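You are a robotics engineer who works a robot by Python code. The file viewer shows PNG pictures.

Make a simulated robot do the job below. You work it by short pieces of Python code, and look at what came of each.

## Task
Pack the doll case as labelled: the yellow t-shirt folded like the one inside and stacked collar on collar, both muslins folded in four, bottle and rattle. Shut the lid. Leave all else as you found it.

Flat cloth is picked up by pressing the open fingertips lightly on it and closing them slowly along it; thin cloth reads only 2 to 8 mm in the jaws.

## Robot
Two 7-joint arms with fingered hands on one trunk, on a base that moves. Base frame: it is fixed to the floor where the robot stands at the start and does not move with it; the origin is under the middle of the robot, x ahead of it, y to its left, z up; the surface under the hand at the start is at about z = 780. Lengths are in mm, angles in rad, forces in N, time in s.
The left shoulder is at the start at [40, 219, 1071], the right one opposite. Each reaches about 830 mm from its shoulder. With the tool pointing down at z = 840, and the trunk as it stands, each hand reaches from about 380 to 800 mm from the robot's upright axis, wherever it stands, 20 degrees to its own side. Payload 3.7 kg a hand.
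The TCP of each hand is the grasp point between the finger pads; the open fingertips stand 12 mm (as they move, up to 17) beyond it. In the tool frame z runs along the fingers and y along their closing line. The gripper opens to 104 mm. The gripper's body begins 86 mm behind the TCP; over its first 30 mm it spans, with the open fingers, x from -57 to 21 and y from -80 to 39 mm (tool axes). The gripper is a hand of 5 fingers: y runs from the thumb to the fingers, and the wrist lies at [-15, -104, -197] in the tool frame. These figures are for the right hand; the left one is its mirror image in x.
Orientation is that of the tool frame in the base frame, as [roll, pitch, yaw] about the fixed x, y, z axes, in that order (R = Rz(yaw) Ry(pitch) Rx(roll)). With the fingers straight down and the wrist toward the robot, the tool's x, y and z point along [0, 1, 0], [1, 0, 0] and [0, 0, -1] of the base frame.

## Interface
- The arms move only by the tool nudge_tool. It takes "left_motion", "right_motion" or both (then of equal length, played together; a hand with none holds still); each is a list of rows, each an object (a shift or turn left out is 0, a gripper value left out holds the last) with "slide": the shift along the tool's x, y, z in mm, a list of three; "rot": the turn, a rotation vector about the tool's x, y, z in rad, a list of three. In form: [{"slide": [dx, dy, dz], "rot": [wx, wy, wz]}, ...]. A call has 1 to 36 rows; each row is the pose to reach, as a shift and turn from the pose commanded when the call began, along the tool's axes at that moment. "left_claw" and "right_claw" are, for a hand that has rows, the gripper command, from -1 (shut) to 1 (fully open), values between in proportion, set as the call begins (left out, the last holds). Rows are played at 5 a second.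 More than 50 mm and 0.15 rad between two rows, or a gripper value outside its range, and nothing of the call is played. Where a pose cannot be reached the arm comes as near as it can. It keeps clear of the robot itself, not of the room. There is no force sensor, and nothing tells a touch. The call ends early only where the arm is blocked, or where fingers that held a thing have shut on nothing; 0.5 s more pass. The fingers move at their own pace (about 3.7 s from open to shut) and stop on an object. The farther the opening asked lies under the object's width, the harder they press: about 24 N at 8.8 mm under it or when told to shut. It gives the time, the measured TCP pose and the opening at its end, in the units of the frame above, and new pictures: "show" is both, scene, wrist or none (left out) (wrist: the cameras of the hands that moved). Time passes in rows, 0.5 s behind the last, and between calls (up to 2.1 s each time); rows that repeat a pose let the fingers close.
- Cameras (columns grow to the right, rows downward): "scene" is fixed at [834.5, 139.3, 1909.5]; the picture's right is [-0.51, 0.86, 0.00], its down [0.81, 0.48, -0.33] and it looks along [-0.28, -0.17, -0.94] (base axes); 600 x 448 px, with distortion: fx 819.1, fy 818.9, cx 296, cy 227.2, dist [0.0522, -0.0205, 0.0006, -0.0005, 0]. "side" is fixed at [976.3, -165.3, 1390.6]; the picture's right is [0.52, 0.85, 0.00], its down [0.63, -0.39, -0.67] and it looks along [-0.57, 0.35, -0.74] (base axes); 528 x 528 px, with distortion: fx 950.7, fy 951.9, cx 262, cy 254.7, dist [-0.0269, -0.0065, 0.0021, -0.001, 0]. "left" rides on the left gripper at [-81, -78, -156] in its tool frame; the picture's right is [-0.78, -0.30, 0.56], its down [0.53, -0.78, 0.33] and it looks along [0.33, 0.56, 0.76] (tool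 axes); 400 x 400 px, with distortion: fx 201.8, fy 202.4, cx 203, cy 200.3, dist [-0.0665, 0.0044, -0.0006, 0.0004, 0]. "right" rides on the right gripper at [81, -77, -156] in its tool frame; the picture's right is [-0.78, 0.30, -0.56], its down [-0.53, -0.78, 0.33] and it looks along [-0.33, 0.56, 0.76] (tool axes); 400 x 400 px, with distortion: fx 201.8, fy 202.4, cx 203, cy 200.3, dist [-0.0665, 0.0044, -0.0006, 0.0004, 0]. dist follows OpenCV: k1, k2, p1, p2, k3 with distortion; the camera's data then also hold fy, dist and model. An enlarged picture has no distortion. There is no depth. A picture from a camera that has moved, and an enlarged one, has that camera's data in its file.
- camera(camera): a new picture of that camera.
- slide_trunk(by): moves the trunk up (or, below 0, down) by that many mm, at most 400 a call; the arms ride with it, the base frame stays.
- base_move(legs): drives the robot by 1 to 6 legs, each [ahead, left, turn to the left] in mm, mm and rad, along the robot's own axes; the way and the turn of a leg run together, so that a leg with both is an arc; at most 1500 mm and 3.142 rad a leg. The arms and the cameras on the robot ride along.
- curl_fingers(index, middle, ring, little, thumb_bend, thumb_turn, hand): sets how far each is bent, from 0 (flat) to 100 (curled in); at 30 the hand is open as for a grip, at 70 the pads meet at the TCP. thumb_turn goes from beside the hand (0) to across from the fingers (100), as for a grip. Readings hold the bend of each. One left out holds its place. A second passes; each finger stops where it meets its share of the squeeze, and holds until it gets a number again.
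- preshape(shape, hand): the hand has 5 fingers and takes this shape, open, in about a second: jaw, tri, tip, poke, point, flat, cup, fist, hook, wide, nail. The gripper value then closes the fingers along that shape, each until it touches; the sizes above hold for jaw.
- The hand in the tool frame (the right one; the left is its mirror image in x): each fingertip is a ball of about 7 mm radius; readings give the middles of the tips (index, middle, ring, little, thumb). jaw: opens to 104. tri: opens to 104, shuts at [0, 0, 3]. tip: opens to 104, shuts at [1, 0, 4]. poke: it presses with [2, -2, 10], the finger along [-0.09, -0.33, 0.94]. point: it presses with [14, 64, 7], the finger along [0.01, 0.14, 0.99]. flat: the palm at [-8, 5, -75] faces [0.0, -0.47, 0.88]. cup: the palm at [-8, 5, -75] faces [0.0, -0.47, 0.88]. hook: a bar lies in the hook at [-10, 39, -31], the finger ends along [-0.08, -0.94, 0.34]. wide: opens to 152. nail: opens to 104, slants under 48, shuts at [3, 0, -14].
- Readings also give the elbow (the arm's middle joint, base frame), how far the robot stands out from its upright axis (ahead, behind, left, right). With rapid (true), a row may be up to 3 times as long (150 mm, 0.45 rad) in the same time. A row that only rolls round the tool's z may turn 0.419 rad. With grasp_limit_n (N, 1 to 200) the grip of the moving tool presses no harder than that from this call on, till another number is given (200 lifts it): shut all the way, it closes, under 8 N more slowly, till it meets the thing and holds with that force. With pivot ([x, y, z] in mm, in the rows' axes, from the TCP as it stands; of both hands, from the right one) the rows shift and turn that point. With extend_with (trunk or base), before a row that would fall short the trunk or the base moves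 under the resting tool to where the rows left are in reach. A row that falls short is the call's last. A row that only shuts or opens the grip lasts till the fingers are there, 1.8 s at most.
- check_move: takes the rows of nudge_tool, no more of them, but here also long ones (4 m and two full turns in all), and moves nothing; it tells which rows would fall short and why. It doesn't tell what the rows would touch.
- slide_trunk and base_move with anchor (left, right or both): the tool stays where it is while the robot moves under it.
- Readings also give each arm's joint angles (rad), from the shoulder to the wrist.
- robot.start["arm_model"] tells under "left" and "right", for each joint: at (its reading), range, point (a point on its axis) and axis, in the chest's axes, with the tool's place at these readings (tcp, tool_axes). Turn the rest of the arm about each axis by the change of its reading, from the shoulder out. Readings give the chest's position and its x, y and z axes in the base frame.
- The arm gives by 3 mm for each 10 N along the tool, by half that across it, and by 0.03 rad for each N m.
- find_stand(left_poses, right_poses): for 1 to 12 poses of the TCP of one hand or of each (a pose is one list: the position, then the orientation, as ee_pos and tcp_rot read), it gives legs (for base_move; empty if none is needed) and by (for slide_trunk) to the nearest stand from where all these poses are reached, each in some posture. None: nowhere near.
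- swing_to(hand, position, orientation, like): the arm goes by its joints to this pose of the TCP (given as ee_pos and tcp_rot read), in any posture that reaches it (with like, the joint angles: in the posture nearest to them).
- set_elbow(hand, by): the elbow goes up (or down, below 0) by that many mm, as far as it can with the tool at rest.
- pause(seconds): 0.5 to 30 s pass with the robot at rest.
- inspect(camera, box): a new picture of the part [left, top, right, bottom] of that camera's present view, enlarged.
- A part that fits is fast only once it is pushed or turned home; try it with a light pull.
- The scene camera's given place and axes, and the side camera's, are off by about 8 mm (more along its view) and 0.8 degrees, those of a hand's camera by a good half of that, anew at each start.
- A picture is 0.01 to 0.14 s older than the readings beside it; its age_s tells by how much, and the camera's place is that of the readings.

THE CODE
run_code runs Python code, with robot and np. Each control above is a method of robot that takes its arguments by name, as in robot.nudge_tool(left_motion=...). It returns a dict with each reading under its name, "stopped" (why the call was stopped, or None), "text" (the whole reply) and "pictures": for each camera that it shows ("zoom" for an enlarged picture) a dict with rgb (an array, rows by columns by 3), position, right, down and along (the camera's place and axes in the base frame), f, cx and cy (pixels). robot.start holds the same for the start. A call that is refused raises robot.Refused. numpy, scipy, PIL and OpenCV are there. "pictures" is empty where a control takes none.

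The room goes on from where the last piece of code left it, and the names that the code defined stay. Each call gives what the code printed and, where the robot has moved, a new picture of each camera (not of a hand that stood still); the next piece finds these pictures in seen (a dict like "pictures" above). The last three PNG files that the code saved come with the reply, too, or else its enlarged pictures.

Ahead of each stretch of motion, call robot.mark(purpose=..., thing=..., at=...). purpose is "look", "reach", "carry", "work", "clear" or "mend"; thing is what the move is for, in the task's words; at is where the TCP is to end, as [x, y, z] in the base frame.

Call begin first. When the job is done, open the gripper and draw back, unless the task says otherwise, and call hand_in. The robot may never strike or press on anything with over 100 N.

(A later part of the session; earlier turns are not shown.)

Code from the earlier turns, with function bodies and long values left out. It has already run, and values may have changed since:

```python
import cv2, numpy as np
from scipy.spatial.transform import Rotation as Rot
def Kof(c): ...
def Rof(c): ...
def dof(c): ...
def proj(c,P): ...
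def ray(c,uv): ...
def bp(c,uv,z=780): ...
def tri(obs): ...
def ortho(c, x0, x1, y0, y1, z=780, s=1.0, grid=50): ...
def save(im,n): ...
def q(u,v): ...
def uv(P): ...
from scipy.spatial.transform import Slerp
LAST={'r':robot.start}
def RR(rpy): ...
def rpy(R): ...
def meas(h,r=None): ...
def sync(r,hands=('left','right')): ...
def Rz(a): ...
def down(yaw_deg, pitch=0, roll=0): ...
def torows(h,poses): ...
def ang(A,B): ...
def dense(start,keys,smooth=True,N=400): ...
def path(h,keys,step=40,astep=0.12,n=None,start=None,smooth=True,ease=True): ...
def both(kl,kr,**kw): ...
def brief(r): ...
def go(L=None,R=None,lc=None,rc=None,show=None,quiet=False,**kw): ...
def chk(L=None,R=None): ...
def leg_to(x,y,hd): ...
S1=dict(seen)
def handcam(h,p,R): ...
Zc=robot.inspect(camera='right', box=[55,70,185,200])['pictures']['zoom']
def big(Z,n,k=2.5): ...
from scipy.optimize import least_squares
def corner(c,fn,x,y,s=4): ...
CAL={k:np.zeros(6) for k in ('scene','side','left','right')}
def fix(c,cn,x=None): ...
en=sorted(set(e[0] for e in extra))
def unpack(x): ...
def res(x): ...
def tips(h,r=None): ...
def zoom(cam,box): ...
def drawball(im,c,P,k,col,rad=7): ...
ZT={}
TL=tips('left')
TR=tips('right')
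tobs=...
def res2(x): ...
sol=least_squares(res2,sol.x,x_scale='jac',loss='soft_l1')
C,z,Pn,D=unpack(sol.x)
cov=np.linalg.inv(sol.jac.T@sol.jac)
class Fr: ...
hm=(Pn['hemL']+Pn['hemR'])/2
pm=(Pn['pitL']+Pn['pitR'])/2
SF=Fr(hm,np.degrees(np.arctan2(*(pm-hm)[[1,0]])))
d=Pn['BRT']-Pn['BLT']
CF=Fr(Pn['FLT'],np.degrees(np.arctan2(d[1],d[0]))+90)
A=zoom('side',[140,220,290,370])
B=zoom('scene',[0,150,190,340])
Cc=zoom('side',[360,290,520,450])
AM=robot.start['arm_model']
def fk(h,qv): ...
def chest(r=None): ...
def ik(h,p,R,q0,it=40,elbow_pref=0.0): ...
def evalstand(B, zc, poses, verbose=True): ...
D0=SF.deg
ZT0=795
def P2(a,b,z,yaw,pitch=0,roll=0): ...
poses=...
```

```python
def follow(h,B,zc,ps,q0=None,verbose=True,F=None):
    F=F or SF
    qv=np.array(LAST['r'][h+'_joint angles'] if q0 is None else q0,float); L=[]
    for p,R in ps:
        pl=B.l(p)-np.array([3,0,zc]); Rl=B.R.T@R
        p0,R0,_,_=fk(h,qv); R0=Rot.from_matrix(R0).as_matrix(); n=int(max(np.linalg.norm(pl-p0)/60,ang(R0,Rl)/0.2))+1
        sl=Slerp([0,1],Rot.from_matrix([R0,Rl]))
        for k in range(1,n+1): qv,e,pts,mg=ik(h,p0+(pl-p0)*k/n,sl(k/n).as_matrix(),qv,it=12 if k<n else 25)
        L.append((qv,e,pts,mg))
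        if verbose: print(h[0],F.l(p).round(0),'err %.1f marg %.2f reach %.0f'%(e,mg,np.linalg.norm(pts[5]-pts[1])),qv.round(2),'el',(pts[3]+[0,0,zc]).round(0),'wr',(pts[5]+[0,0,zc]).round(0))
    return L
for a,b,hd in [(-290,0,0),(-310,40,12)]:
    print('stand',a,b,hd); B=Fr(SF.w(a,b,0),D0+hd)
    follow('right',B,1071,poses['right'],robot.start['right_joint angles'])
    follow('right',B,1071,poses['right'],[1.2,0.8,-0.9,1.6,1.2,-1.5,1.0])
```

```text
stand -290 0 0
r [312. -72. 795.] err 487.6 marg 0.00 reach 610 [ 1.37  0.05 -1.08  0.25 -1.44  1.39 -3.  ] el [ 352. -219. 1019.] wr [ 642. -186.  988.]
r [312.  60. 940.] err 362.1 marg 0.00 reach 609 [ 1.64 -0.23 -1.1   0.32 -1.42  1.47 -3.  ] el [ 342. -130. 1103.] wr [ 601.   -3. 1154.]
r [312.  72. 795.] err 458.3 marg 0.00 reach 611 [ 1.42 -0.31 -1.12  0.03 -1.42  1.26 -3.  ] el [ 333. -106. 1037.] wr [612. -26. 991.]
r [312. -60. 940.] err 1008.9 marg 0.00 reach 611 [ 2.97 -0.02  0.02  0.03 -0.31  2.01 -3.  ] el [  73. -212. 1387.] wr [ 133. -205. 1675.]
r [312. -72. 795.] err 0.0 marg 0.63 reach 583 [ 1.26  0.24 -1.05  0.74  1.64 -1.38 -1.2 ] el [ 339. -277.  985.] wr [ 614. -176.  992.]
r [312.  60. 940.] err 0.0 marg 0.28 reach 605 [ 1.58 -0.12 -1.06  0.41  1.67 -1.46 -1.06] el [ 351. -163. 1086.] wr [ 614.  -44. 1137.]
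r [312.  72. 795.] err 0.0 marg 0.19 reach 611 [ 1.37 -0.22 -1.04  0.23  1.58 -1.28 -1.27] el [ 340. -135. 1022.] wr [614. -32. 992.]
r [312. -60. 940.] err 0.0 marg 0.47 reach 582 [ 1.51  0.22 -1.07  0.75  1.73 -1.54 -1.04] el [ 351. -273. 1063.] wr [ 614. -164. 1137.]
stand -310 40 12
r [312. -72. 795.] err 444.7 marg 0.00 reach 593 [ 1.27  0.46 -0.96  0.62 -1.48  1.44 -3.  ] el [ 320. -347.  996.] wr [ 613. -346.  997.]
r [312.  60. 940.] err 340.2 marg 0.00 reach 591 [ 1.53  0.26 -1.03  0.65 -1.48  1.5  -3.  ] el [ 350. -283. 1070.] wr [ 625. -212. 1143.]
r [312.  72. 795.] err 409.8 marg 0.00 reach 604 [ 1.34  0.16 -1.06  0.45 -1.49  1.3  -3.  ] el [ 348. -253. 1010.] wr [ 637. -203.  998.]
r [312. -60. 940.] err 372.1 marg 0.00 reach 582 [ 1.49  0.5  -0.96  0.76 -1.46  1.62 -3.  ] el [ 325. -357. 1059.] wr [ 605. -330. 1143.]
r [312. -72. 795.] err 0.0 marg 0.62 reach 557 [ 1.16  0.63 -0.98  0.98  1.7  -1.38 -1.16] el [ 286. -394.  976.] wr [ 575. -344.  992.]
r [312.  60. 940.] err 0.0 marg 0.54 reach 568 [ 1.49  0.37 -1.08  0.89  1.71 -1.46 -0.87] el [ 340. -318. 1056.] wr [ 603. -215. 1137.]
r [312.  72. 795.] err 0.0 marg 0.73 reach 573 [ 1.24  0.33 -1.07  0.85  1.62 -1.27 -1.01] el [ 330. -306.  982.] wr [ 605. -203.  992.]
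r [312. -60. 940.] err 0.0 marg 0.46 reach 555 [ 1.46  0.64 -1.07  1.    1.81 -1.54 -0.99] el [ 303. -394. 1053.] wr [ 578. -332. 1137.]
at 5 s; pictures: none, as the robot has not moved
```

```python
poses={'right':[P2(305,-75,ZT0,90),P2(305,47,ZT0+130,90,10),P2(305,-95,ZT0+8,90,25),P2(305,27,ZT0,90),P2(305,-90,ZT0+130,90,-10),P2(305,45,ZT0+8,90,-20)],
       'left':[P2(20,-75,ZT0,-90),P2(20,47,ZT0+130,-90,-10),P2(20,-95,ZT0+8,-90,-20),P2(20,27,ZT0,-90),P2(20,-90,ZT0+130,-90,10),P2(20,45,ZT0+8,-90,25)]}
for a,b,hd in [(-300,0,8),(-305,10,14),(-300,-20,14)]:
    print('stand',a,b,hd); B=Fr(SF.w(a,b,0),D0+hd)
    follow('right',B,1071,poses['right'],[1.2,0.8,-0.9,1.6,1.2,-1.5,-1.0])
    follow('left',B,1071,poses['left'])
```

```text
stand -300 0 8
r [305. -75. 795.] err 0.0 marg 0.64 reach 555 [ 1.17  0.49 -0.99  0.99  1.63 -1.37 -1.09] el [ 308. -354.  970.] wr [ 586. -264.  992.]
r [305.  47. 925.] err 0.0 marg 0.64 reach 563 [ 1.37  0.29 -0.95  0.93  1.7  -1.36 -0.9 ] el [ 343. -295. 1021.] wr [ 598. -176. 1101.]
r [305. -95. 803.] err 0.0 marg 0.59 reach 568 [ 0.97  0.52 -0.63  0.89  1.85 -1.42 -1.39] el [ 280. -366.  927.] wr [ 573. -357.  938.]
r [305.  27. 795.] err 0.0 marg 0.65 reach 570 [ 1.21  0.25 -0.99  0.87  1.52 -1.31 -1.  ] el [ 333. -283.  971.] wr [ 600. -163.  992.]
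r [305. -90. 925.] err 0.0 marg 0.45 reach 555 [ 1.52  0.49 -1.19  1.    1.71 -1.56 -0.92] el [ 327. -353. 1064.] wr [ 589. -243. 1137.]
r [305.  45. 803.] err 0.0 marg 0.43 reach 595 [ 1.42  0.03 -1.32  0.59  1.52 -1.39 -0.91] el [ 353. -208. 1028.] wr [ 613.  -72. 1024.]
l [ 20. -75. 795.] err 0.0 marg 0.62 reach 386 [ 1.09  0.22 -1.36  1.91  1.24 -1.17 -0.13] el [319. 269. 931.] wr [333. -17. 992.]
l [ 20.  47. 925.] err 0.0 marg 0.66 reach 348 [ 1.53  0.49 -1.3   2.06  1.72 -1.35 -0.13] el [ 327.  352. 1066.] wr [ 345.   68. 1137.]
l [ 20. -95. 803.] err 0.0 marg 0.35 reach 436 [ 1.43 -0.05 -1.6   1.69  1.42 -1.27  0.04] el [ 351.  182. 1027.] wr [ 320. -110. 1024.]
l [ 20.  27. 795.] err 0.0 marg 0.96 reach 346 [ 1.18  0.56 -1.42  2.07  1.43 -1.04 -0.28] el [298. 372. 970.] wr [347.  84. 992.]
l [ 20. -90. 925.] err 0.0 marg 0.66 reach 370 [ 1.36  0.25 -1.27  1.97  1.51 -1.06 -0.04] el [ 345.  280. 1014.] wr [ 335.    0. 1101.]
l [ 20.  45. 803.] err 0.0 marg 1.10 reach 351 [ 0.77  0.77 -1.08  2.05  1.76 -0.86 -0.84] el [213. 426. 906.] wr [360. 174. 938.]
stand -305 10 14
r [305. -75. 795.] err 0.0 marg 0.65 reach 538 [ 1.1   0.68 -0.94  1.12  1.66 -1.35 -1.05] el [ 274. -405.  967.] wr [ 558. -335.  992.]
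r [305.  47. 925.] err 0.0 marg 0.65 reach 543 [ 1.32  0.49 -0.92  1.09  1.72 -1.36 -0.84] el [ 320. -353. 1012.] wr [ 579. -248. 1101.]
r [305. -95. 803.] err 0.0 marg 0.60 reach 554 [ 0.87  0.68 -0.55  1.    1.9  -1.4  -1.36] el [ 242. -411.  921.] wr [ 535. -426.  938.]
r [305.  27. 795.] err 0.0 marg 0.69 reach 550 [ 1.14  0.44 -0.94  1.03  1.53 -1.31 -0.93] el [ 310. -341.  961.] wr [ 582. -236.  992.]
r [305. -90. 925.] err 0.0 marg 0.45 reach 537 [ 1.49  0.69 -1.17  1.13  1.73 -1.56 -0.88] el [ 295. -406. 1059.] wr [ 563. -315. 1137.]
r [305.  45. 803.] err 0.0 marg 0.62 reach 573 [ 1.39  0.27 -1.34  0.85  1.53 -1.38 -0.79] el [ 345. -285. 1022.] wr [ 605. -147. 1024.]
l [ 20. -75. 795.] err 0.0 marg 0.48 reach 415 [ 1.13  0.08 -1.4   1.78  1.29 -1.14 -0.21] el [328. 225. 940.] wr [332. -63. 992.]
l [ 20.  47. 925.] err 0.0 marg 0.67 reach 377 [ 1.55  0.34 -1.33  1.94  1.73 -1.34 -0.2 ] el [ 344.  306. 1070.] wr [ 352.   20. 1137.]
l [ 20. -95. 803.] err 0.0 marg 0.20 reach 464 [ 1.42 -0.2  -1.59  1.55  1.45 -1.28 -0.07] el [ 342.  137. 1026.] wr [ 309. -154. 1024.]
l [ 20.  27. 795.] err 0.0 marg 0.80 reach 376 [ 1.19  0.4  -1.43  1.95  1.46 -1.07 -0.35] el [318. 325. 964.] wr [356.  36. 992.]
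l [ 20. -90. 925.] err 0.0 marg 0.51 reach 400 [ 1.38  0.11 -1.29  1.85  1.55 -1.06 -0.13] el [ 351.  234. 1016.] wr [ 336.  -46. 1101.]
l [ 20.  45. 803.] err 0.0 marg 0.99 reach 378 [ 0.82  0.59 -1.1   1.94  1.74 -0.94 -0.85] el [244. 381. 891.] wr [378. 124. 938.]
stand -300 -20 14
r [305. -75. 795.] err 0.0 marg 0.68 reach 535 [ 1.11  0.63 -0.95  1.14  1.63 -1.33 -0.99] el [ 282. -393.  964.] wr [ 560. -305.  992.]
r [305.  47. 925.] err 0.0 marg 0.68 reach 544 [ 1.33  0.43 -0.93  1.08  1.69 -1.33 -0.8 ] el [ 328. -336. 1012.] wr [ 582. -218. 1101.]
r [305. -95. 803.] err 0.0 marg 0.66 reach 546 [ 0.86  0.65 -0.56  1.06  1.87 -1.35 -1.31] el [ 245. -403.  915.] wr [ 537. -396.  938.]
r [305.  27. 795.] err 0.0 marg 0.72 reach 552 [ 1.15  0.38 -0.96  1.02  1.5  -1.29 -0.89] el [ 318. -323.  961.] wr [ 585. -206.  992.]
r [305. -90. 925.] err 0.0 marg 0.47 reach 535 [ 1.49  0.64 -1.17  1.14  1.71 -1.54 -0.82] el [ 304. -393. 1058.] wr [ 565. -285. 1137.]
r [305.  45. 803.] err 0.0 marg 0.59 reach 580 [ 1.4   0.18 -1.34  0.78  1.52 -1.38 -0.77] el [ 350. -258. 1023.] wr [ 607. -117. 1024.]
l [ 20. -75. 795.] err 0.0 marg 0.58 reach 397 [ 1.11  0.17 -1.38  1.86  1.3  -1.16 -0.23] el [323. 255. 936.] wr [334. -33. 992.]
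l [ 20.  47. 925.] err 0.0 marg 0.65 reach 365 [ 1.53  0.43 -1.31  2.    1.76 -1.35 -0.25] el [ 334.  335. 1067.] wr [ 355.   51. 1137.]
l [ 20. -95. 803.] err 0.0 marg 0.30 reach 441 [ 1.43 -0.1  -1.6   1.66  1.44 -1.27 -0.05] el [ 349.  167. 1027.] wr [ 311. -124. 1024.]
l [ 20.  27. 795.] err 0.0 marg 0.90 reach 364 [ 1.19  0.5  -1.41  2.    1.49 -1.08 -0.41] el [306. 354. 967.] wr [359.  66. 992.]
l [ 20. -90. 925.] err 0.0 marg 0.60 reach 382 [ 1.36  0.2  -1.26  1.92  1.58 -1.08 -0.15] el [ 347.  264. 1012.] wr [ 338.  -16. 1101.]
l [ 20.  45. 803.] err 0.0 marg 1.02 reach 373 [ 0.78  0.67 -1.05  1.96  1.8  -0.98 -0.92] el [228. 402. 894.] wr [381. 155. 938.]
at 5 s; pictures: none, as the robot has not moved
```

```python
def basefr(r=None):
    x,y,h=(r or LAST['r'])['robot x, y, heading']; return Fr((x,y),np.degrees(h))
B1=Fr(SF.w(-300,-20,0),D0+12); B0=basefr()
ph,Rh=P2(305,-85,960,90)
L=follow('right',B1,1071,[(ph,Rh)],[1.2,0.8,-0.9,1.6,1.2,-1.5,-1.0])
pl=B1.l(ph); pw=B0.w(*pl); Rw=B0.R@B1.R.T@Rh
qa=np.array(LAST['r']['right_joint angles']); qb=L[0][0]
print([SF.l(B0.w(*(fk('right',qa+(qb-qa)*t)[0]+[3,0,1071]))).round(0).tolist() for t in np.linspace(0,1,7)])
robot.mark(purpose='reach',thing='yellow t-shirt',at=[float(x) for x in ph])
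r=robot.swing_to(hand='right',position=[float(x) for x in pw],orientation=[float(x) for x in rpy(Rw)],like=[float(x) for x in qb]); sync(r); brief(r)
assert not r['stopped']
r=robot.base_move(legs=[leg_to(B1.o[0],B1.o[1],np.radians(B1.deg))]); sync(r); brief(r); print(r['stands out'],SF.l(basefr().o),basefr().deg-D0)
```

```text
r [305. -85. 960.] err 0.0 marg 0.48 reach 542 [ 1.48  0.61 -1.06  1.09  1.79 -1.53 -0.86] el [ 308. -387. 1057.] wr [ 568. -295. 1157.]
[[189.0, -509.0, 1083.0], [331.0, -375.0, 1172.0], [354.0, -321.0, 1321.0], [352.0, -391.0, 1364.0], [376.0, -433.0, 1232.0], [335.0, -327.0, 1040.0], [160.0, -180.0, 960.0]]
t=11.6 stopped=None
 left: [494.7 257.1 906.8] err=[0. 0. 0.] aerr=0.000 w=103.7 q=[0.836, 0.74, -0.394, 1.881, 0.768, -1.716, 0.494] el=[163.1, 264.1, 926.2]
 right: [ 732.6 -153.   959.4] err=[0. 0. 0.] aerr=0.000 w=103.7 q=[1.456, 0.613, -1.009, 1.124, 1.763, -1.552, -0.846] el=[574.0, -445.1, 1052.2]
 base [128.4, -222.4, 0.43] chest [133.9, -219.5, 1071.8]
t=13.5 stopped=None
 left: [511.9 343.7 907. ] err=[0. 0. 0.] aerr=0.000 w=103.7 q=[0.836, 0.742, -0.394, 1.883, 0.768, -1.716, 0.494] el=[186.1, 284.2, 926.0]
 right: [826.9 -10.5 959.7] err=[0. 0. 0.] aerr=0.000 w=103.7 q=[1.456, 0.614, -1.009, 1.126, 1.763, -1.552, -0.845] el=[730.2, -329.1, 1052.0]
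 base [253.8, -194.9, 0.632] chest [253.8, -195.3, 1071.5]
[640.0, 390.0, 510.0, 460.0] [-293.51328511  -19.99139815    0.        ] 11.88968021589513
at 14 s; pictures: scene, right, left, side
```

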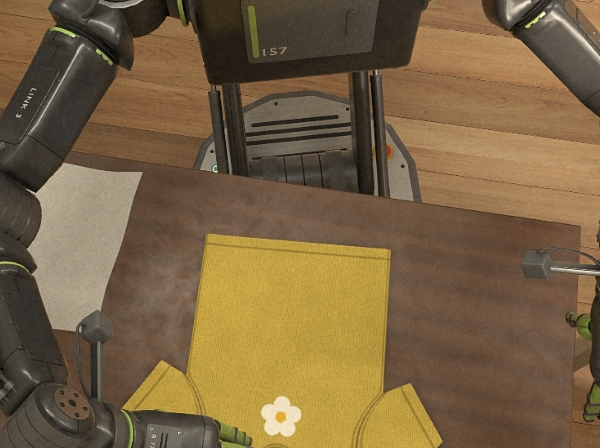

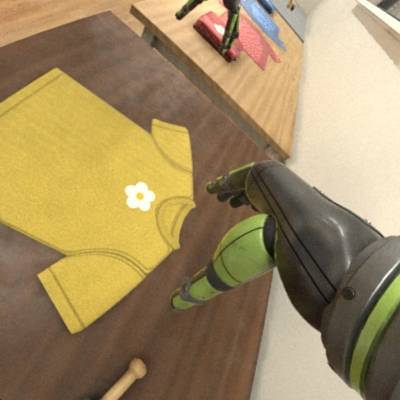

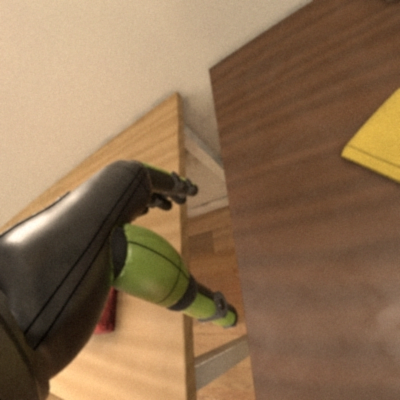

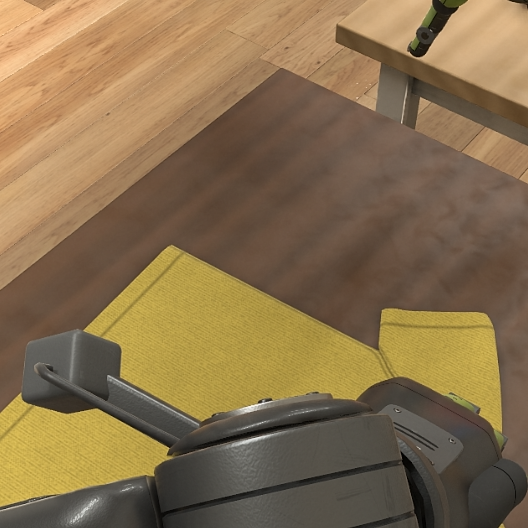

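```python
S2=dict(seen)
Zs=zoom('right',[170,0,310,110]); big(Zs,'c.png',1.6)
def claw(w): return float(2*w/104-1)
kl=[P2(45,60,880,-55),P2(20,-70,835,-88),P2(20,-75,814,-90)]
kr=[P2(305,-75,814,90)]
PL,PR=both(kl,kr,step=42,astep=0.13)
c=robot.check_move(left_motion=torows('left',PL),right_motion=torows('right',PR)); print(c['text'])
assert 'fall short' not in c['text']
robot.mark(purpose='reach',thing='yellow t-shirt',at=[float(x) for x in kr[-1][0]])
r=go(L=PL,R=PR,lc=claw(46),rc=claw(46),show='wrist')
print(r['left_fingertips'],r['right_fingertips'],r['left_bend'],r['right_bend'])
H1=r['pictures']
save(ortho(SF.cam(fix(H1['right'],'right')),150,400,-200,100,z=785.5,s=3),'a.png')
save(ortho(SF.cam(fix(H1['left'],'left')),-80,170,-200,100,z=785.5,s=3),'b.png')
```

```text
every row is in reach
left fingertips at the last pose, as now bent (base frame): [[581.0, -172.0, 811.0], [597.0, -165.0, 810.0], [612.0, -159.0, 815.0], [625.0, -150.0, 834.0], [538.0, -62.0, 813.0]]
right fingertips at the last pose, as now bent (base frame): [[793.0, 52.0, 811.0], [808.0, 60.0, 810.0], [824.0, 67.0, 814.0], [838.0, 71.0, 833.0], [847.0, -52.0, 812.0]]
t=17.8 stopped=None
 left: [ 562.7 -115.9  814.6] err=[0.6 0.  0.6] aerr=0.006 w=46.7 q=[0.869, 0.11, -1.072, 1.929, 1.145, -1.487, -0.269] el=[346.0, 164.0, 874.1]
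 right: [822.4   1.2 814.3] err=[ 0.5 -0.3  0.3] aerr=0.005 w=46.7 q=[1.203, 0.606, -1.058, 1.14, 1.693, -1.314, -0.965] el=[717.9, -334.0, 983.0]
 base [253.8, -194.9, 0.632] chest [254.7, -196.4, 1071.0]
[[-6.0, 29.4, 4.6], [10.9, 31.5, 4.7], [26.8, 31.0, -0.9], [42.6, 31.8, -11.4], [0.4, -31.0, 3.2]] [[5.9, 29.8, 4.4], [-10.6, 31.7, 3.8], [-26.8, 30.4, 0.8], [-42.9, 33.3, -11.6], [0.3, -31.4, 3.3]] [52.0, 52.0, 52.0, 52.0, 51.0, 100.0] [52.0, 52.0, 52.0, 52.0, 51.0, 100.0]
at 18 s; pictures: scene, right, left, side, c.png, a.png, b.png
```

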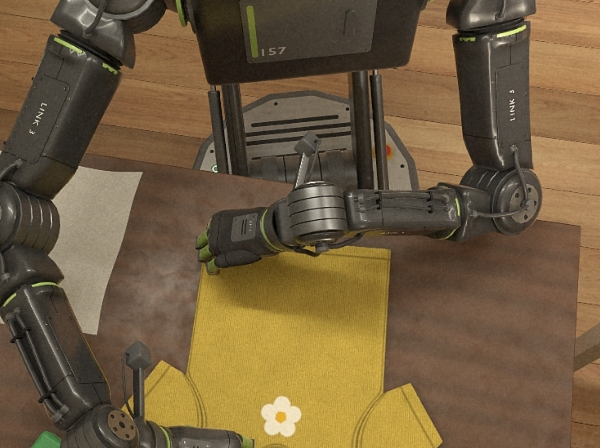

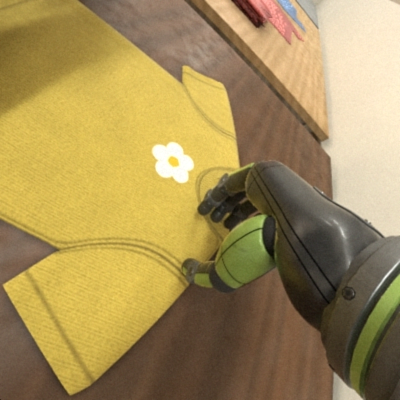

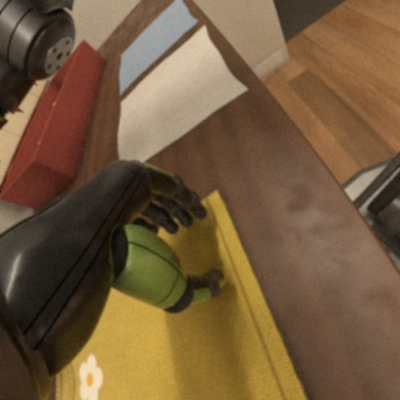

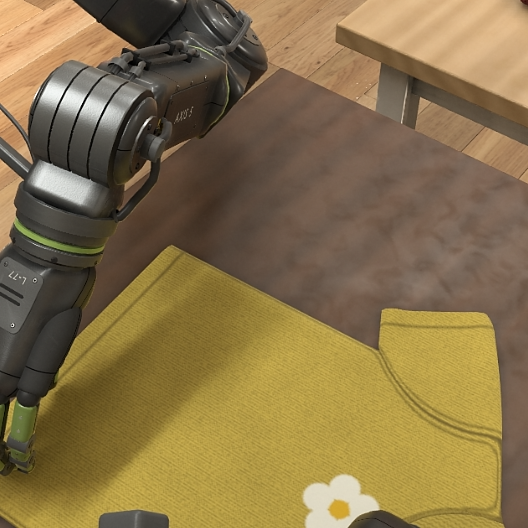

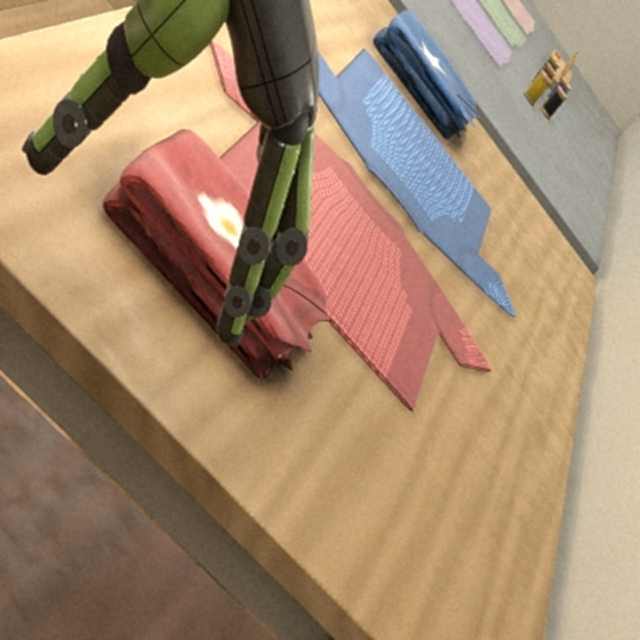

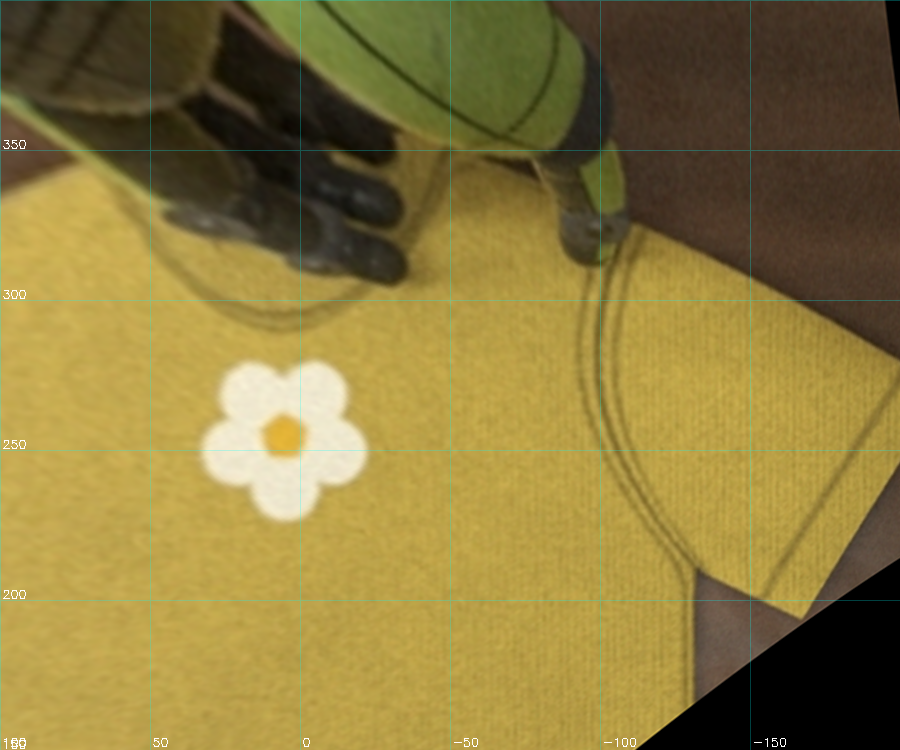

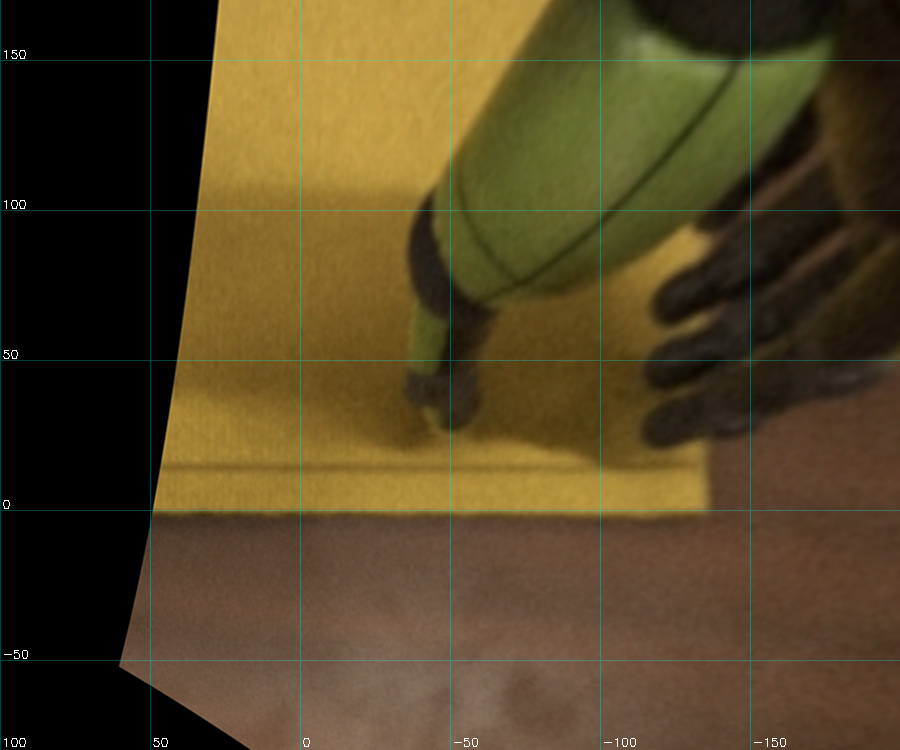

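```python
def tipz(r=None):
    r=r or LAST['r']
    for h in('left','right'): print(' ',h,'tips z-7',(tips(h,r)[:,2]-7).round(1),'bend',r[h+'_bend'],'tool',np.array(r[h+'_fingertips'])[[0,1,4]].tolist())
PL=[P2(20,-76,z,-90) for z in (805,799,795)]; PR=[P2(a,b,z,90) for a,b,z in ((310,-73,805),(311,-72,799),(311,-72,795))]
r=go(L=PL,R=PR); tipz()
for h in('left','right'):
    u=proj(fix(robot.camera(camera=h)['pictures'][h],h),meas(h)[0])[0]; big(zoom(h,[u[0]-55,u[1]-55,u[0]+55,u[1]+55]),h+'.png',1.6)
```

```text
t=18.8 stopped=None
 left: [ 562.7 -117.   796.1] err=[ 0.1 -0.2  1.1] aerr=0.006 w=46.7 q=[0.838, 0.12, -1.096, 1.909, 1.119, -1.452, -0.298] el=[339.0, 163.0, 867.1]
 right: [826.2   7.6 799. ] err=[0.1 0.9 4. ] aerr=0.008 w=46.1 q=[1.185, 0.571, -1.054, 1.077, 1.688, -1.297, -1.012] el=[716.0, -324.0, 977.1]
 base [253.8, -194.9, 0.632] chest [253.7, -196.7, 1071.1]
  left tips z-7 [784.4 785.9 789.8 800.2 786. ] bend [52.0, 52.0, 52.0, 52.0, 51.0, 100.0] tool [[-6.0, 29.4, 4.6], [11.1, 30.2, 3.0], [0.4, -31.0, 3.2]]
  right tips z-7 [788.  788.  791.4 803.8 788.5] bend [53.0, 53.0, 52.0, 52.0, 51.0, 100.0] tool [[5.8, 28.9, 4.2], [-10.6, 29.8, 4.2], [0.3, -31.4, 3.3]]
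at 19 s; pictures: scene, right, left, side, left.png, right.png
```

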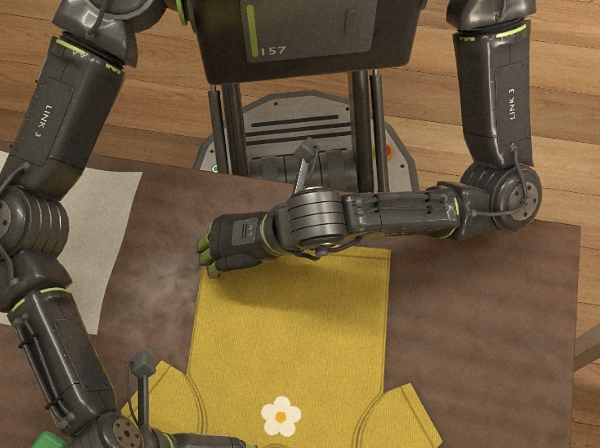

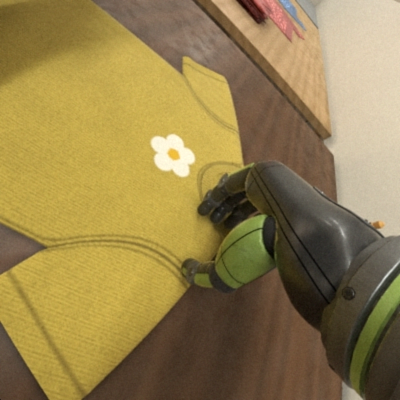

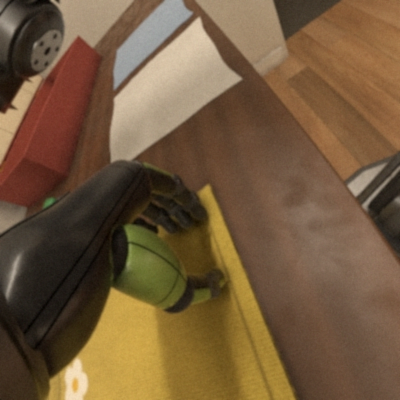

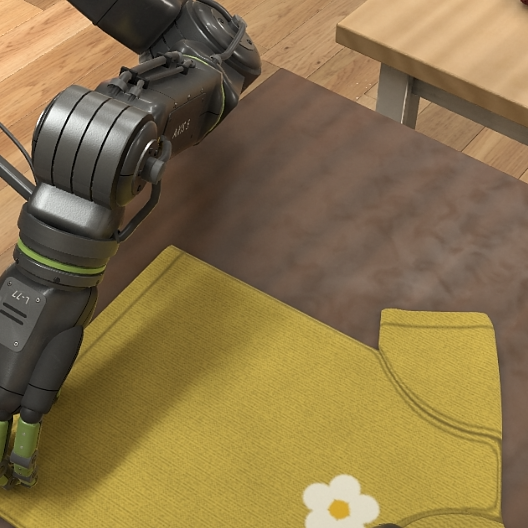

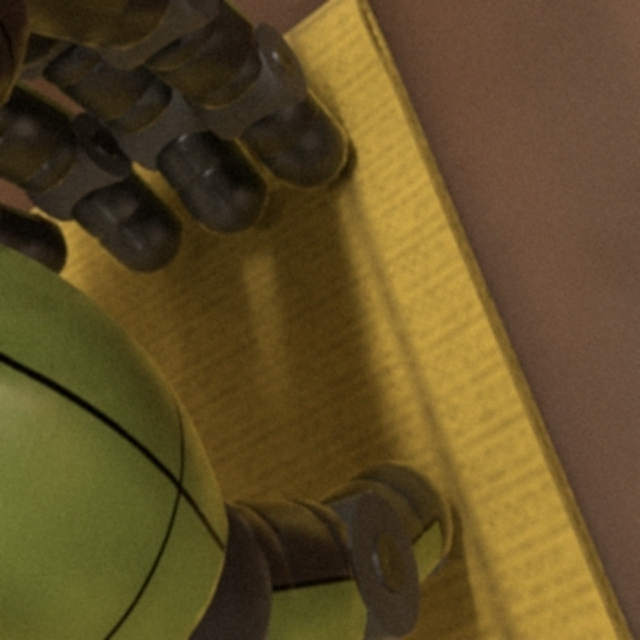

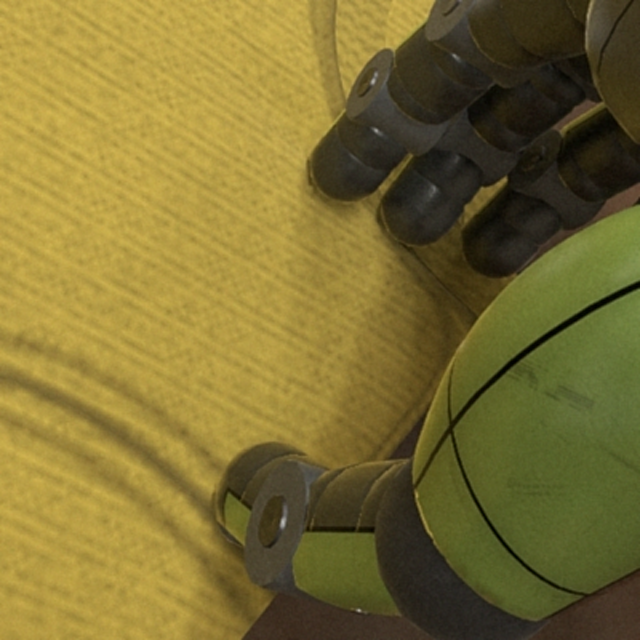

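```python
def wz(n=55,k=1.6,hands=('left','right')):
    for h in hands:
        u=proj(fix(robot.camera(camera=h)['pictures'][h],h),meas(h)[0])[0]; big(zoom(h,[u[0]-n,u[1]-n,u[0]+n,u[1]+n]),h+'.png',k)
PL=[P2(20,-76,793.3,-90)]*10; PR=[P2(311,-72,796,90)]*10
robot.mark(purpose='work',thing='yellow t-shirt',at=[float(x) for x in PR[-1][0]])
r=go(L=PL,R=PR,lc=-1,rc=-1); tipz(); wz(70)
```

```text
t=21.3 stopped=None
 left: [ 562.2 -116.7  796.4] err=[-0.4  0.1  3.1] aerr=0.003 w=0.0 q=[0.84, 0.122, -1.094, 1.911, 1.119, -1.452, -0.298] el=[338.1, 162.9, 866.9]
 right: [826.    7.9 799.6] err=[-0.1  1.2  3.6] aerr=0.005 w=0.0 q=[1.187, 0.571, -1.056, 1.077, 1.686, -1.299, -1.011] el=[716.0, -324.0, 977.1]
 base [253.8, -194.9, 0.632] chest [253.2, -196.5, 1071.0]
  left tips z-7 [785.5 786.2 788.9 800.9 785.4] bend [69.0, 71.0, 71.0, 72.0, 70.0, 100.0] tool [[-4.4, 3.3, 3.9], [11.9, 3.0, 3.2], [0.5, -10.6, 4.0]]
  right tips z-7 [789.  787.1 791.4 804.1 788.2] bend [69.0, 71.0, 72.0, 72.0, 70.0, 100.0] tool [[5.6, 3.4, 3.6], [-10.2, 2.6, 5.5], [-0.3, -13.2, 4.4]]
at 22 s; pictures: scene, right, left, side, left.png, right.png
```

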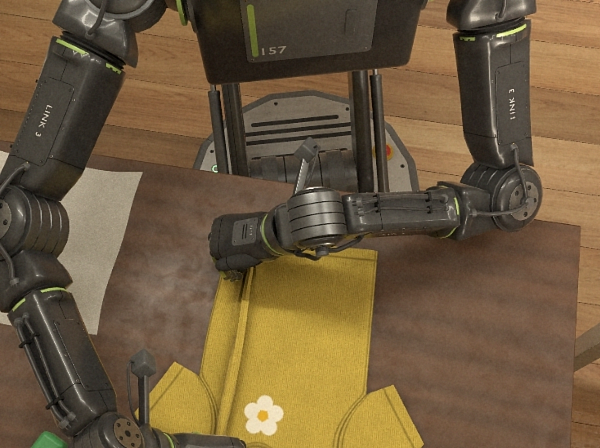

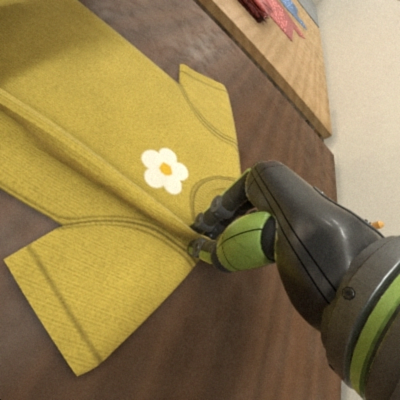

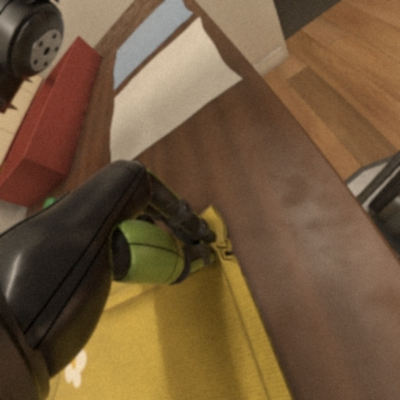

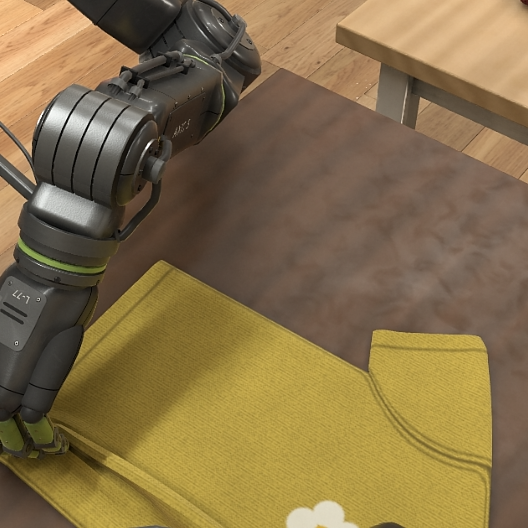

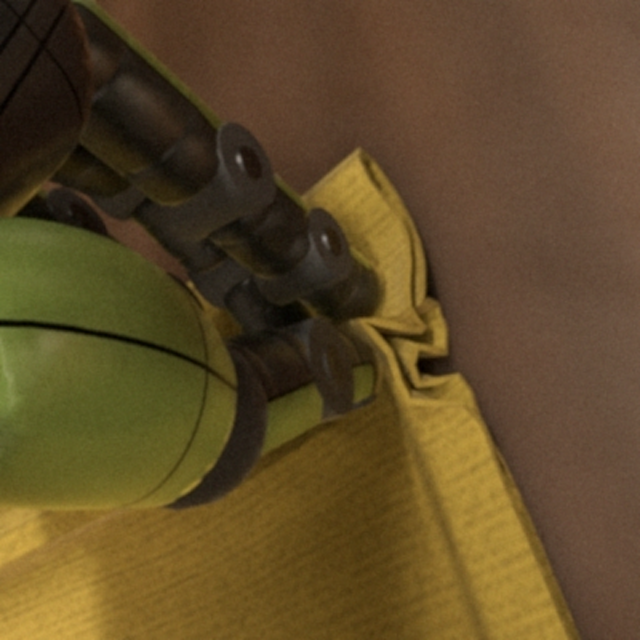

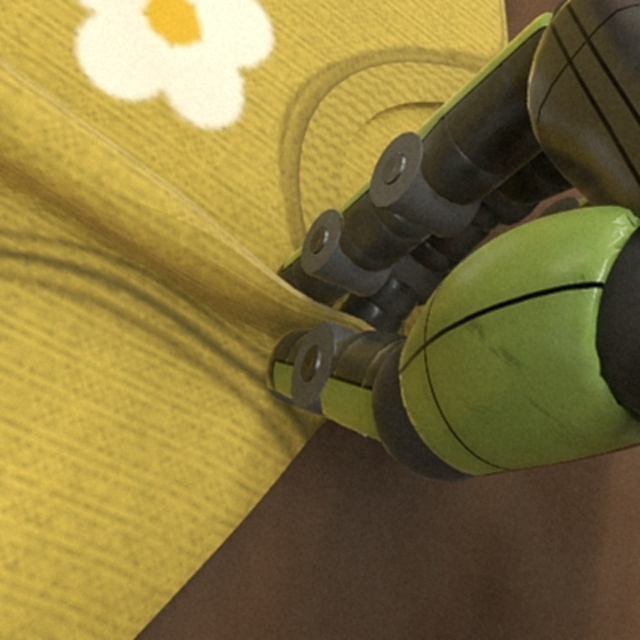

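```python
ZL=796.4; ZR=799.5
def pair(b,h,pit,aL=20,aR=311):
    return P2(aL,b-2,ZL+h,-90,-pit),P2(aR,b+2,ZR+h,90,pit)
keys=[pair(-73,8,0),pair(-68,35,1),pair(-55,65,3)]
PL,PR=both([k[0] for k in keys],[k[1] for k in keys],step=14)
robot.mark(purpose='work',thing='yellow t-shirt',at=[float(x) for x in pair(47,135,8)[1][0]])
r=go(L=PL,R=PR); wz(110)
```

```text
t=23.4 stopped=None
 left: [555.2 -99.5 862.5] err=[0.5 0.  1.1] aerr=0.003 w=0.0 q=[1.002, 0.11, -1.028, 1.965, 1.255, -1.581, -0.178] el=[364.9, 179.0, 908.8]
 right: [818.8  24.2 865.2] err=[0.5 0.2 0.7] aerr=0.006 w=0.0 q=[1.272, 0.559, -1.007, 1.11, 1.709, -1.372, -0.922] el=[720.8, -316.1, 1000.2]
 base [253.8, -194.9, 0.632] chest [254.7, -196.1, 1071.1]
at 24 s; pictures: scene, right, left, side, left.png, right.png
```

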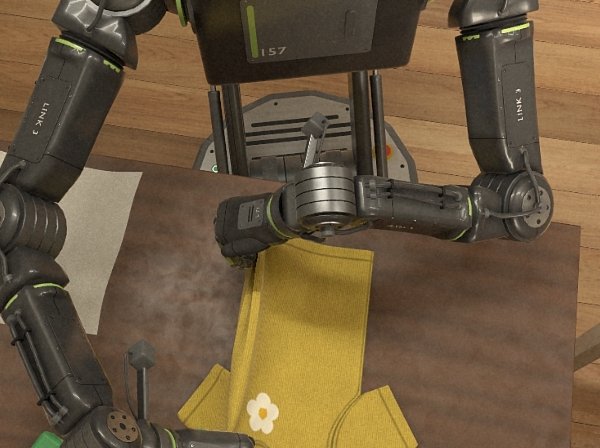

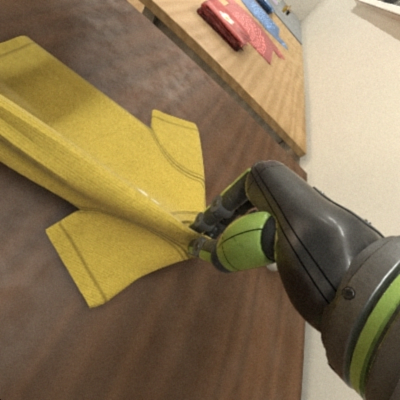

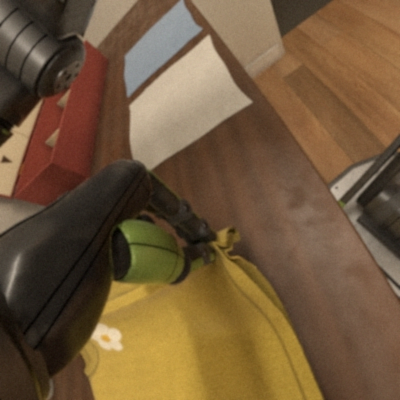

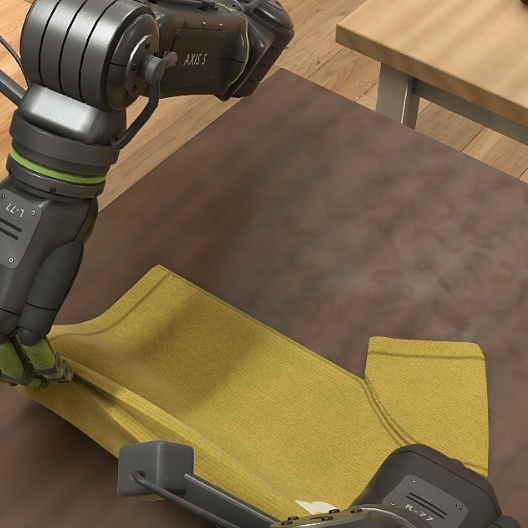

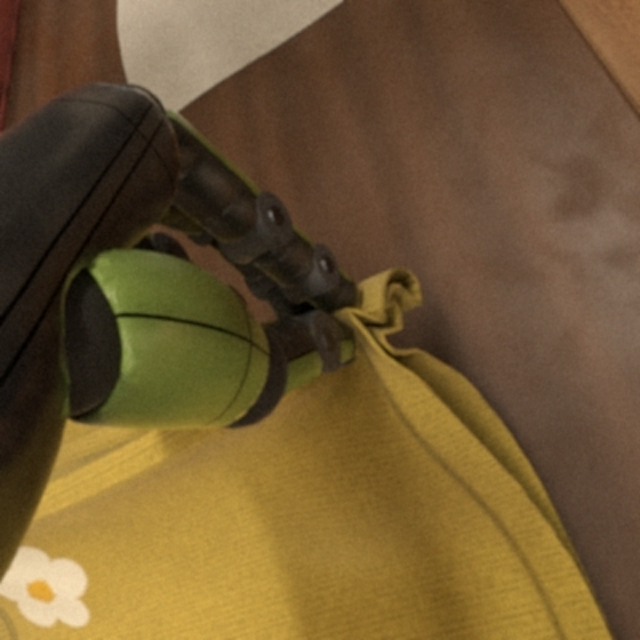

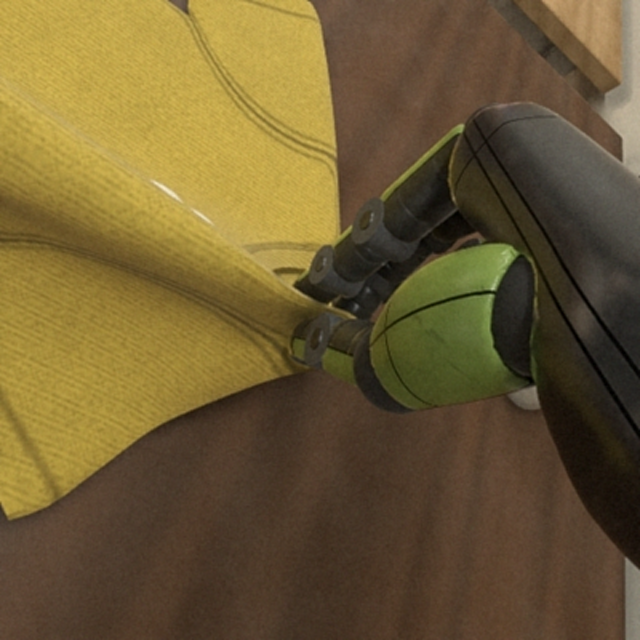

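```python
keys=[pair(-25,105,4),pair(10,128,6),pair(40,138,8)]
PL,PR=both([k[0] for k in keys],[k[1] for k in keys],step=20)
r=go(L=PL,R=PR); wz(130,1.8); big(zoom('scene',[170,190,440,448]),'c.png',1.5)
```

```text
t=26.1 stopped=None
 left: [515.8 -13.6 934.8] err=[ 0.2 -0.7  0.4] aerr=0.006 w=0.0 q=[1.241, 0.332, -0.942, 2.042, 1.588, -1.67, -0.155] el=[339.9, 247.1, 984.0]
 right: [779.3 110.8 937.9] err=[0.2 0.2 0.4] aerr=0.003 w=0.0 q=[1.414, 0.365, -1.012, 0.997, 1.73, -1.346, -0.813] el=[713.0, -252.1, 1033.9]
 base [253.8, -194.9, 0.632] chest [254.3, -195.4, 1071.1]
at 26 s; pictures: scene, right, left, side, left.png, right.png, c.png
```

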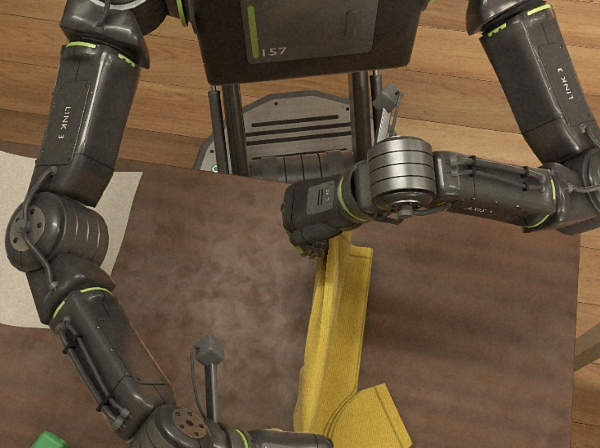

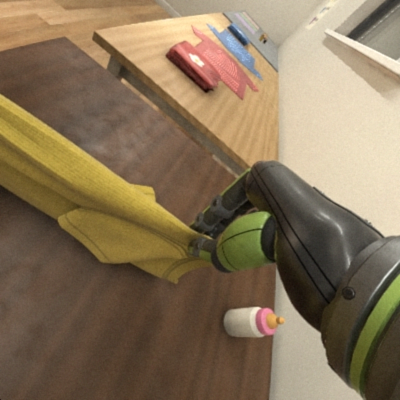

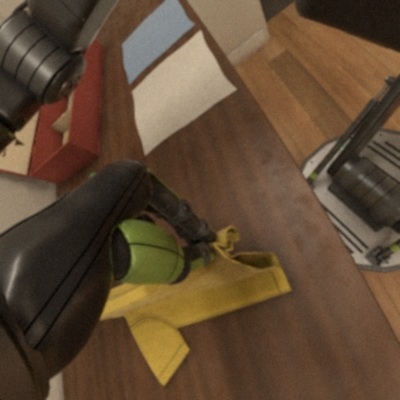

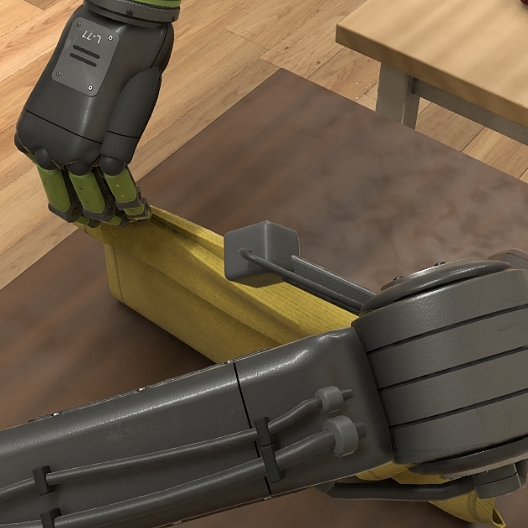

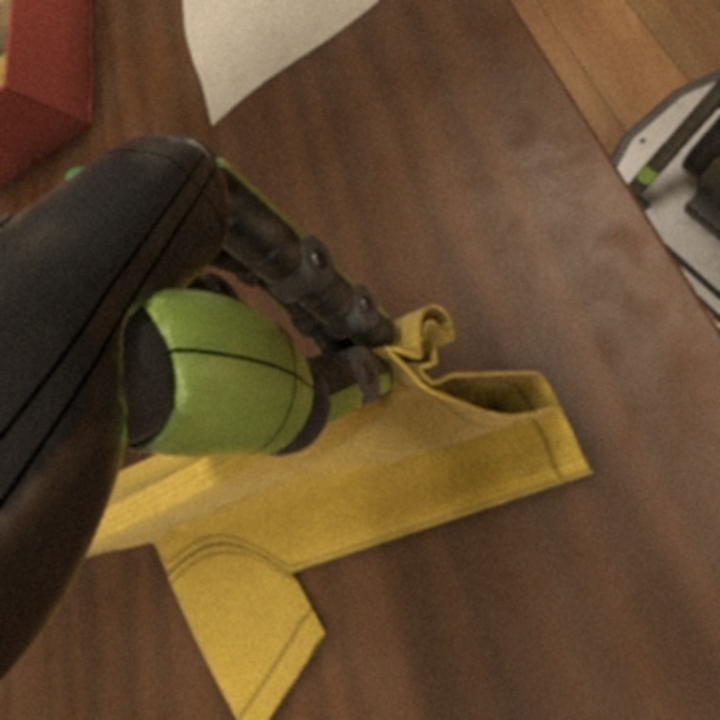

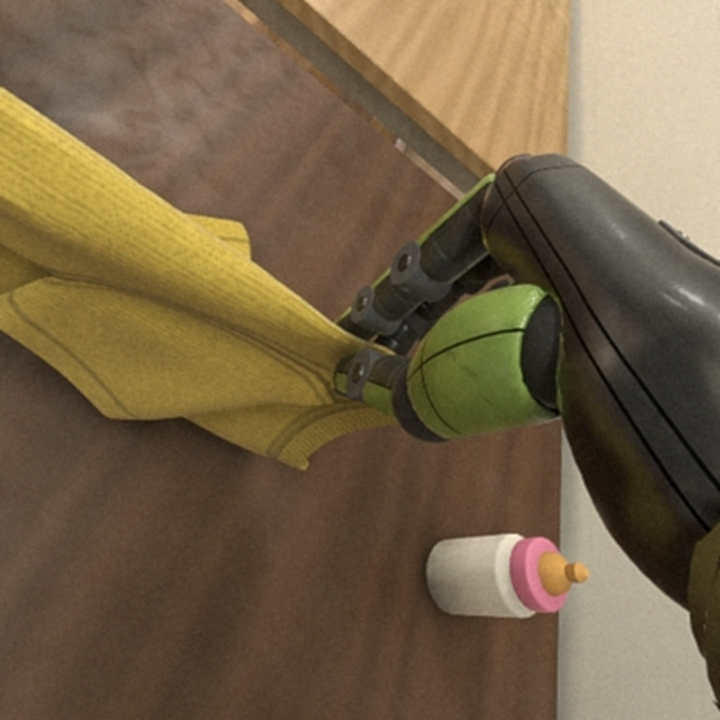

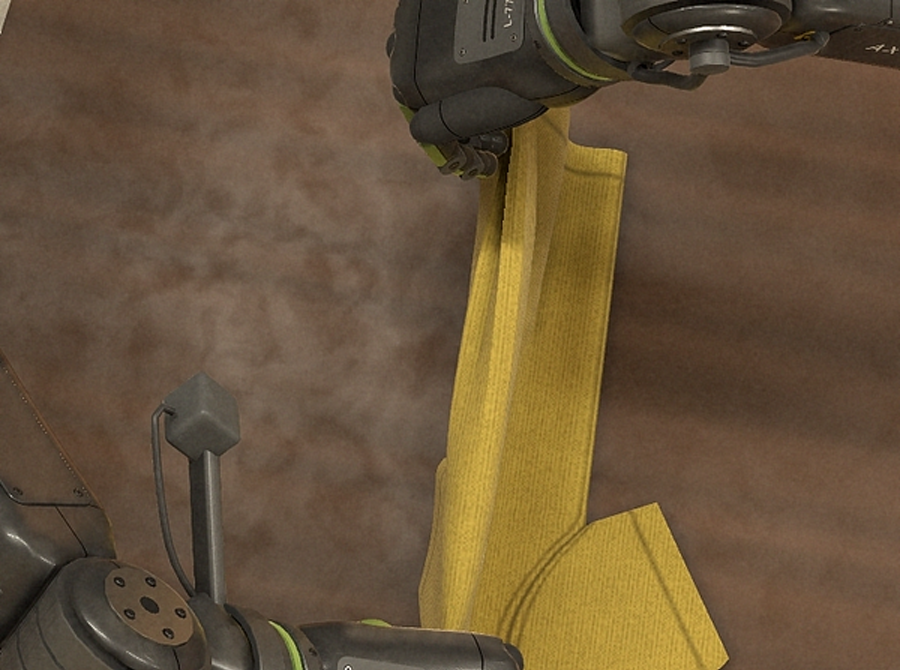

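```python
c=SF.cam(fix(seen['right'],'right')); d=ray(c,(103,263)); o=c['position']
print([(b,(o+d*(b-o[1])/d[1]).round(0).tolist()) for b in (10,25,40)])
keys=[pair(5,112,10),pair(-40,70,14),pair(-80,32,18),pair(-102,14,20),pair(-120,8,20)]
PL,PR=both([k[0] for k in keys],[k[1] for k in keys],step=16)
c=robot.check_move(left_motion=torows('left',PL),right_motion=torows('right',PR)); print(c['text'],len(PL))
assert 'fall short' not in c['text']
robot.mark(purpose='work',thing='yellow t-shirt',at=[float(x) for x in keys[-1][1][0]])
r=go(L=PL,R=PR); wz(110,1.8); big(zoom('scene',[130,190,400,448]),'c.png',1.5)
```

```text
[(10, [256.0, 10.0, 848.0]), (25, [261.0, 25.0, 796.0]), (40, [266.0, 40.0, 743.0])]
every row is in reach
left fingertips at the last pose, as now bent (base frame): [[577.0, -163.0, 800.0], [591.0, -157.0, 800.0], [607.0, -147.0, 804.0], [623.0, -147.0, 815.0], [578.0, -150.0, 804.0]]
right fingertips at the last pose, as now bent (base frame): [[837.0, -33.0, 804.0], [853.0, -25.0, 805.0], [870.0, -24.0, 807.0], [885.0, -20.0, 820.0], [848.0, -44.0, 800.0]] 14
t=30.2 stopped=None
 left: [ 581.9 -159.6  804.5] err=[ 0.4 -0.9  0.1] aerr=0.002 w=0.0 q=[1.318, -0.141, -1.496, 1.637, 1.33, -1.396, -0.021] el=[437.1, 128.9, 996.1]
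 right: [845.7 -35.1 807.7] err=[0.7 0.1 0.2] aerr=0.002 w=0.0 q=[1.011, 0.695, -0.82, 1.033, 1.967, -1.309, -1.307] el=[705.0, -375.0, 949.2]
 base [253.8, -194.9, 0.632] chest [255.0, -197.2, 1071.2]
at 30 s; pictures: scene, right, left, side, left.png, right.png, c.png
```

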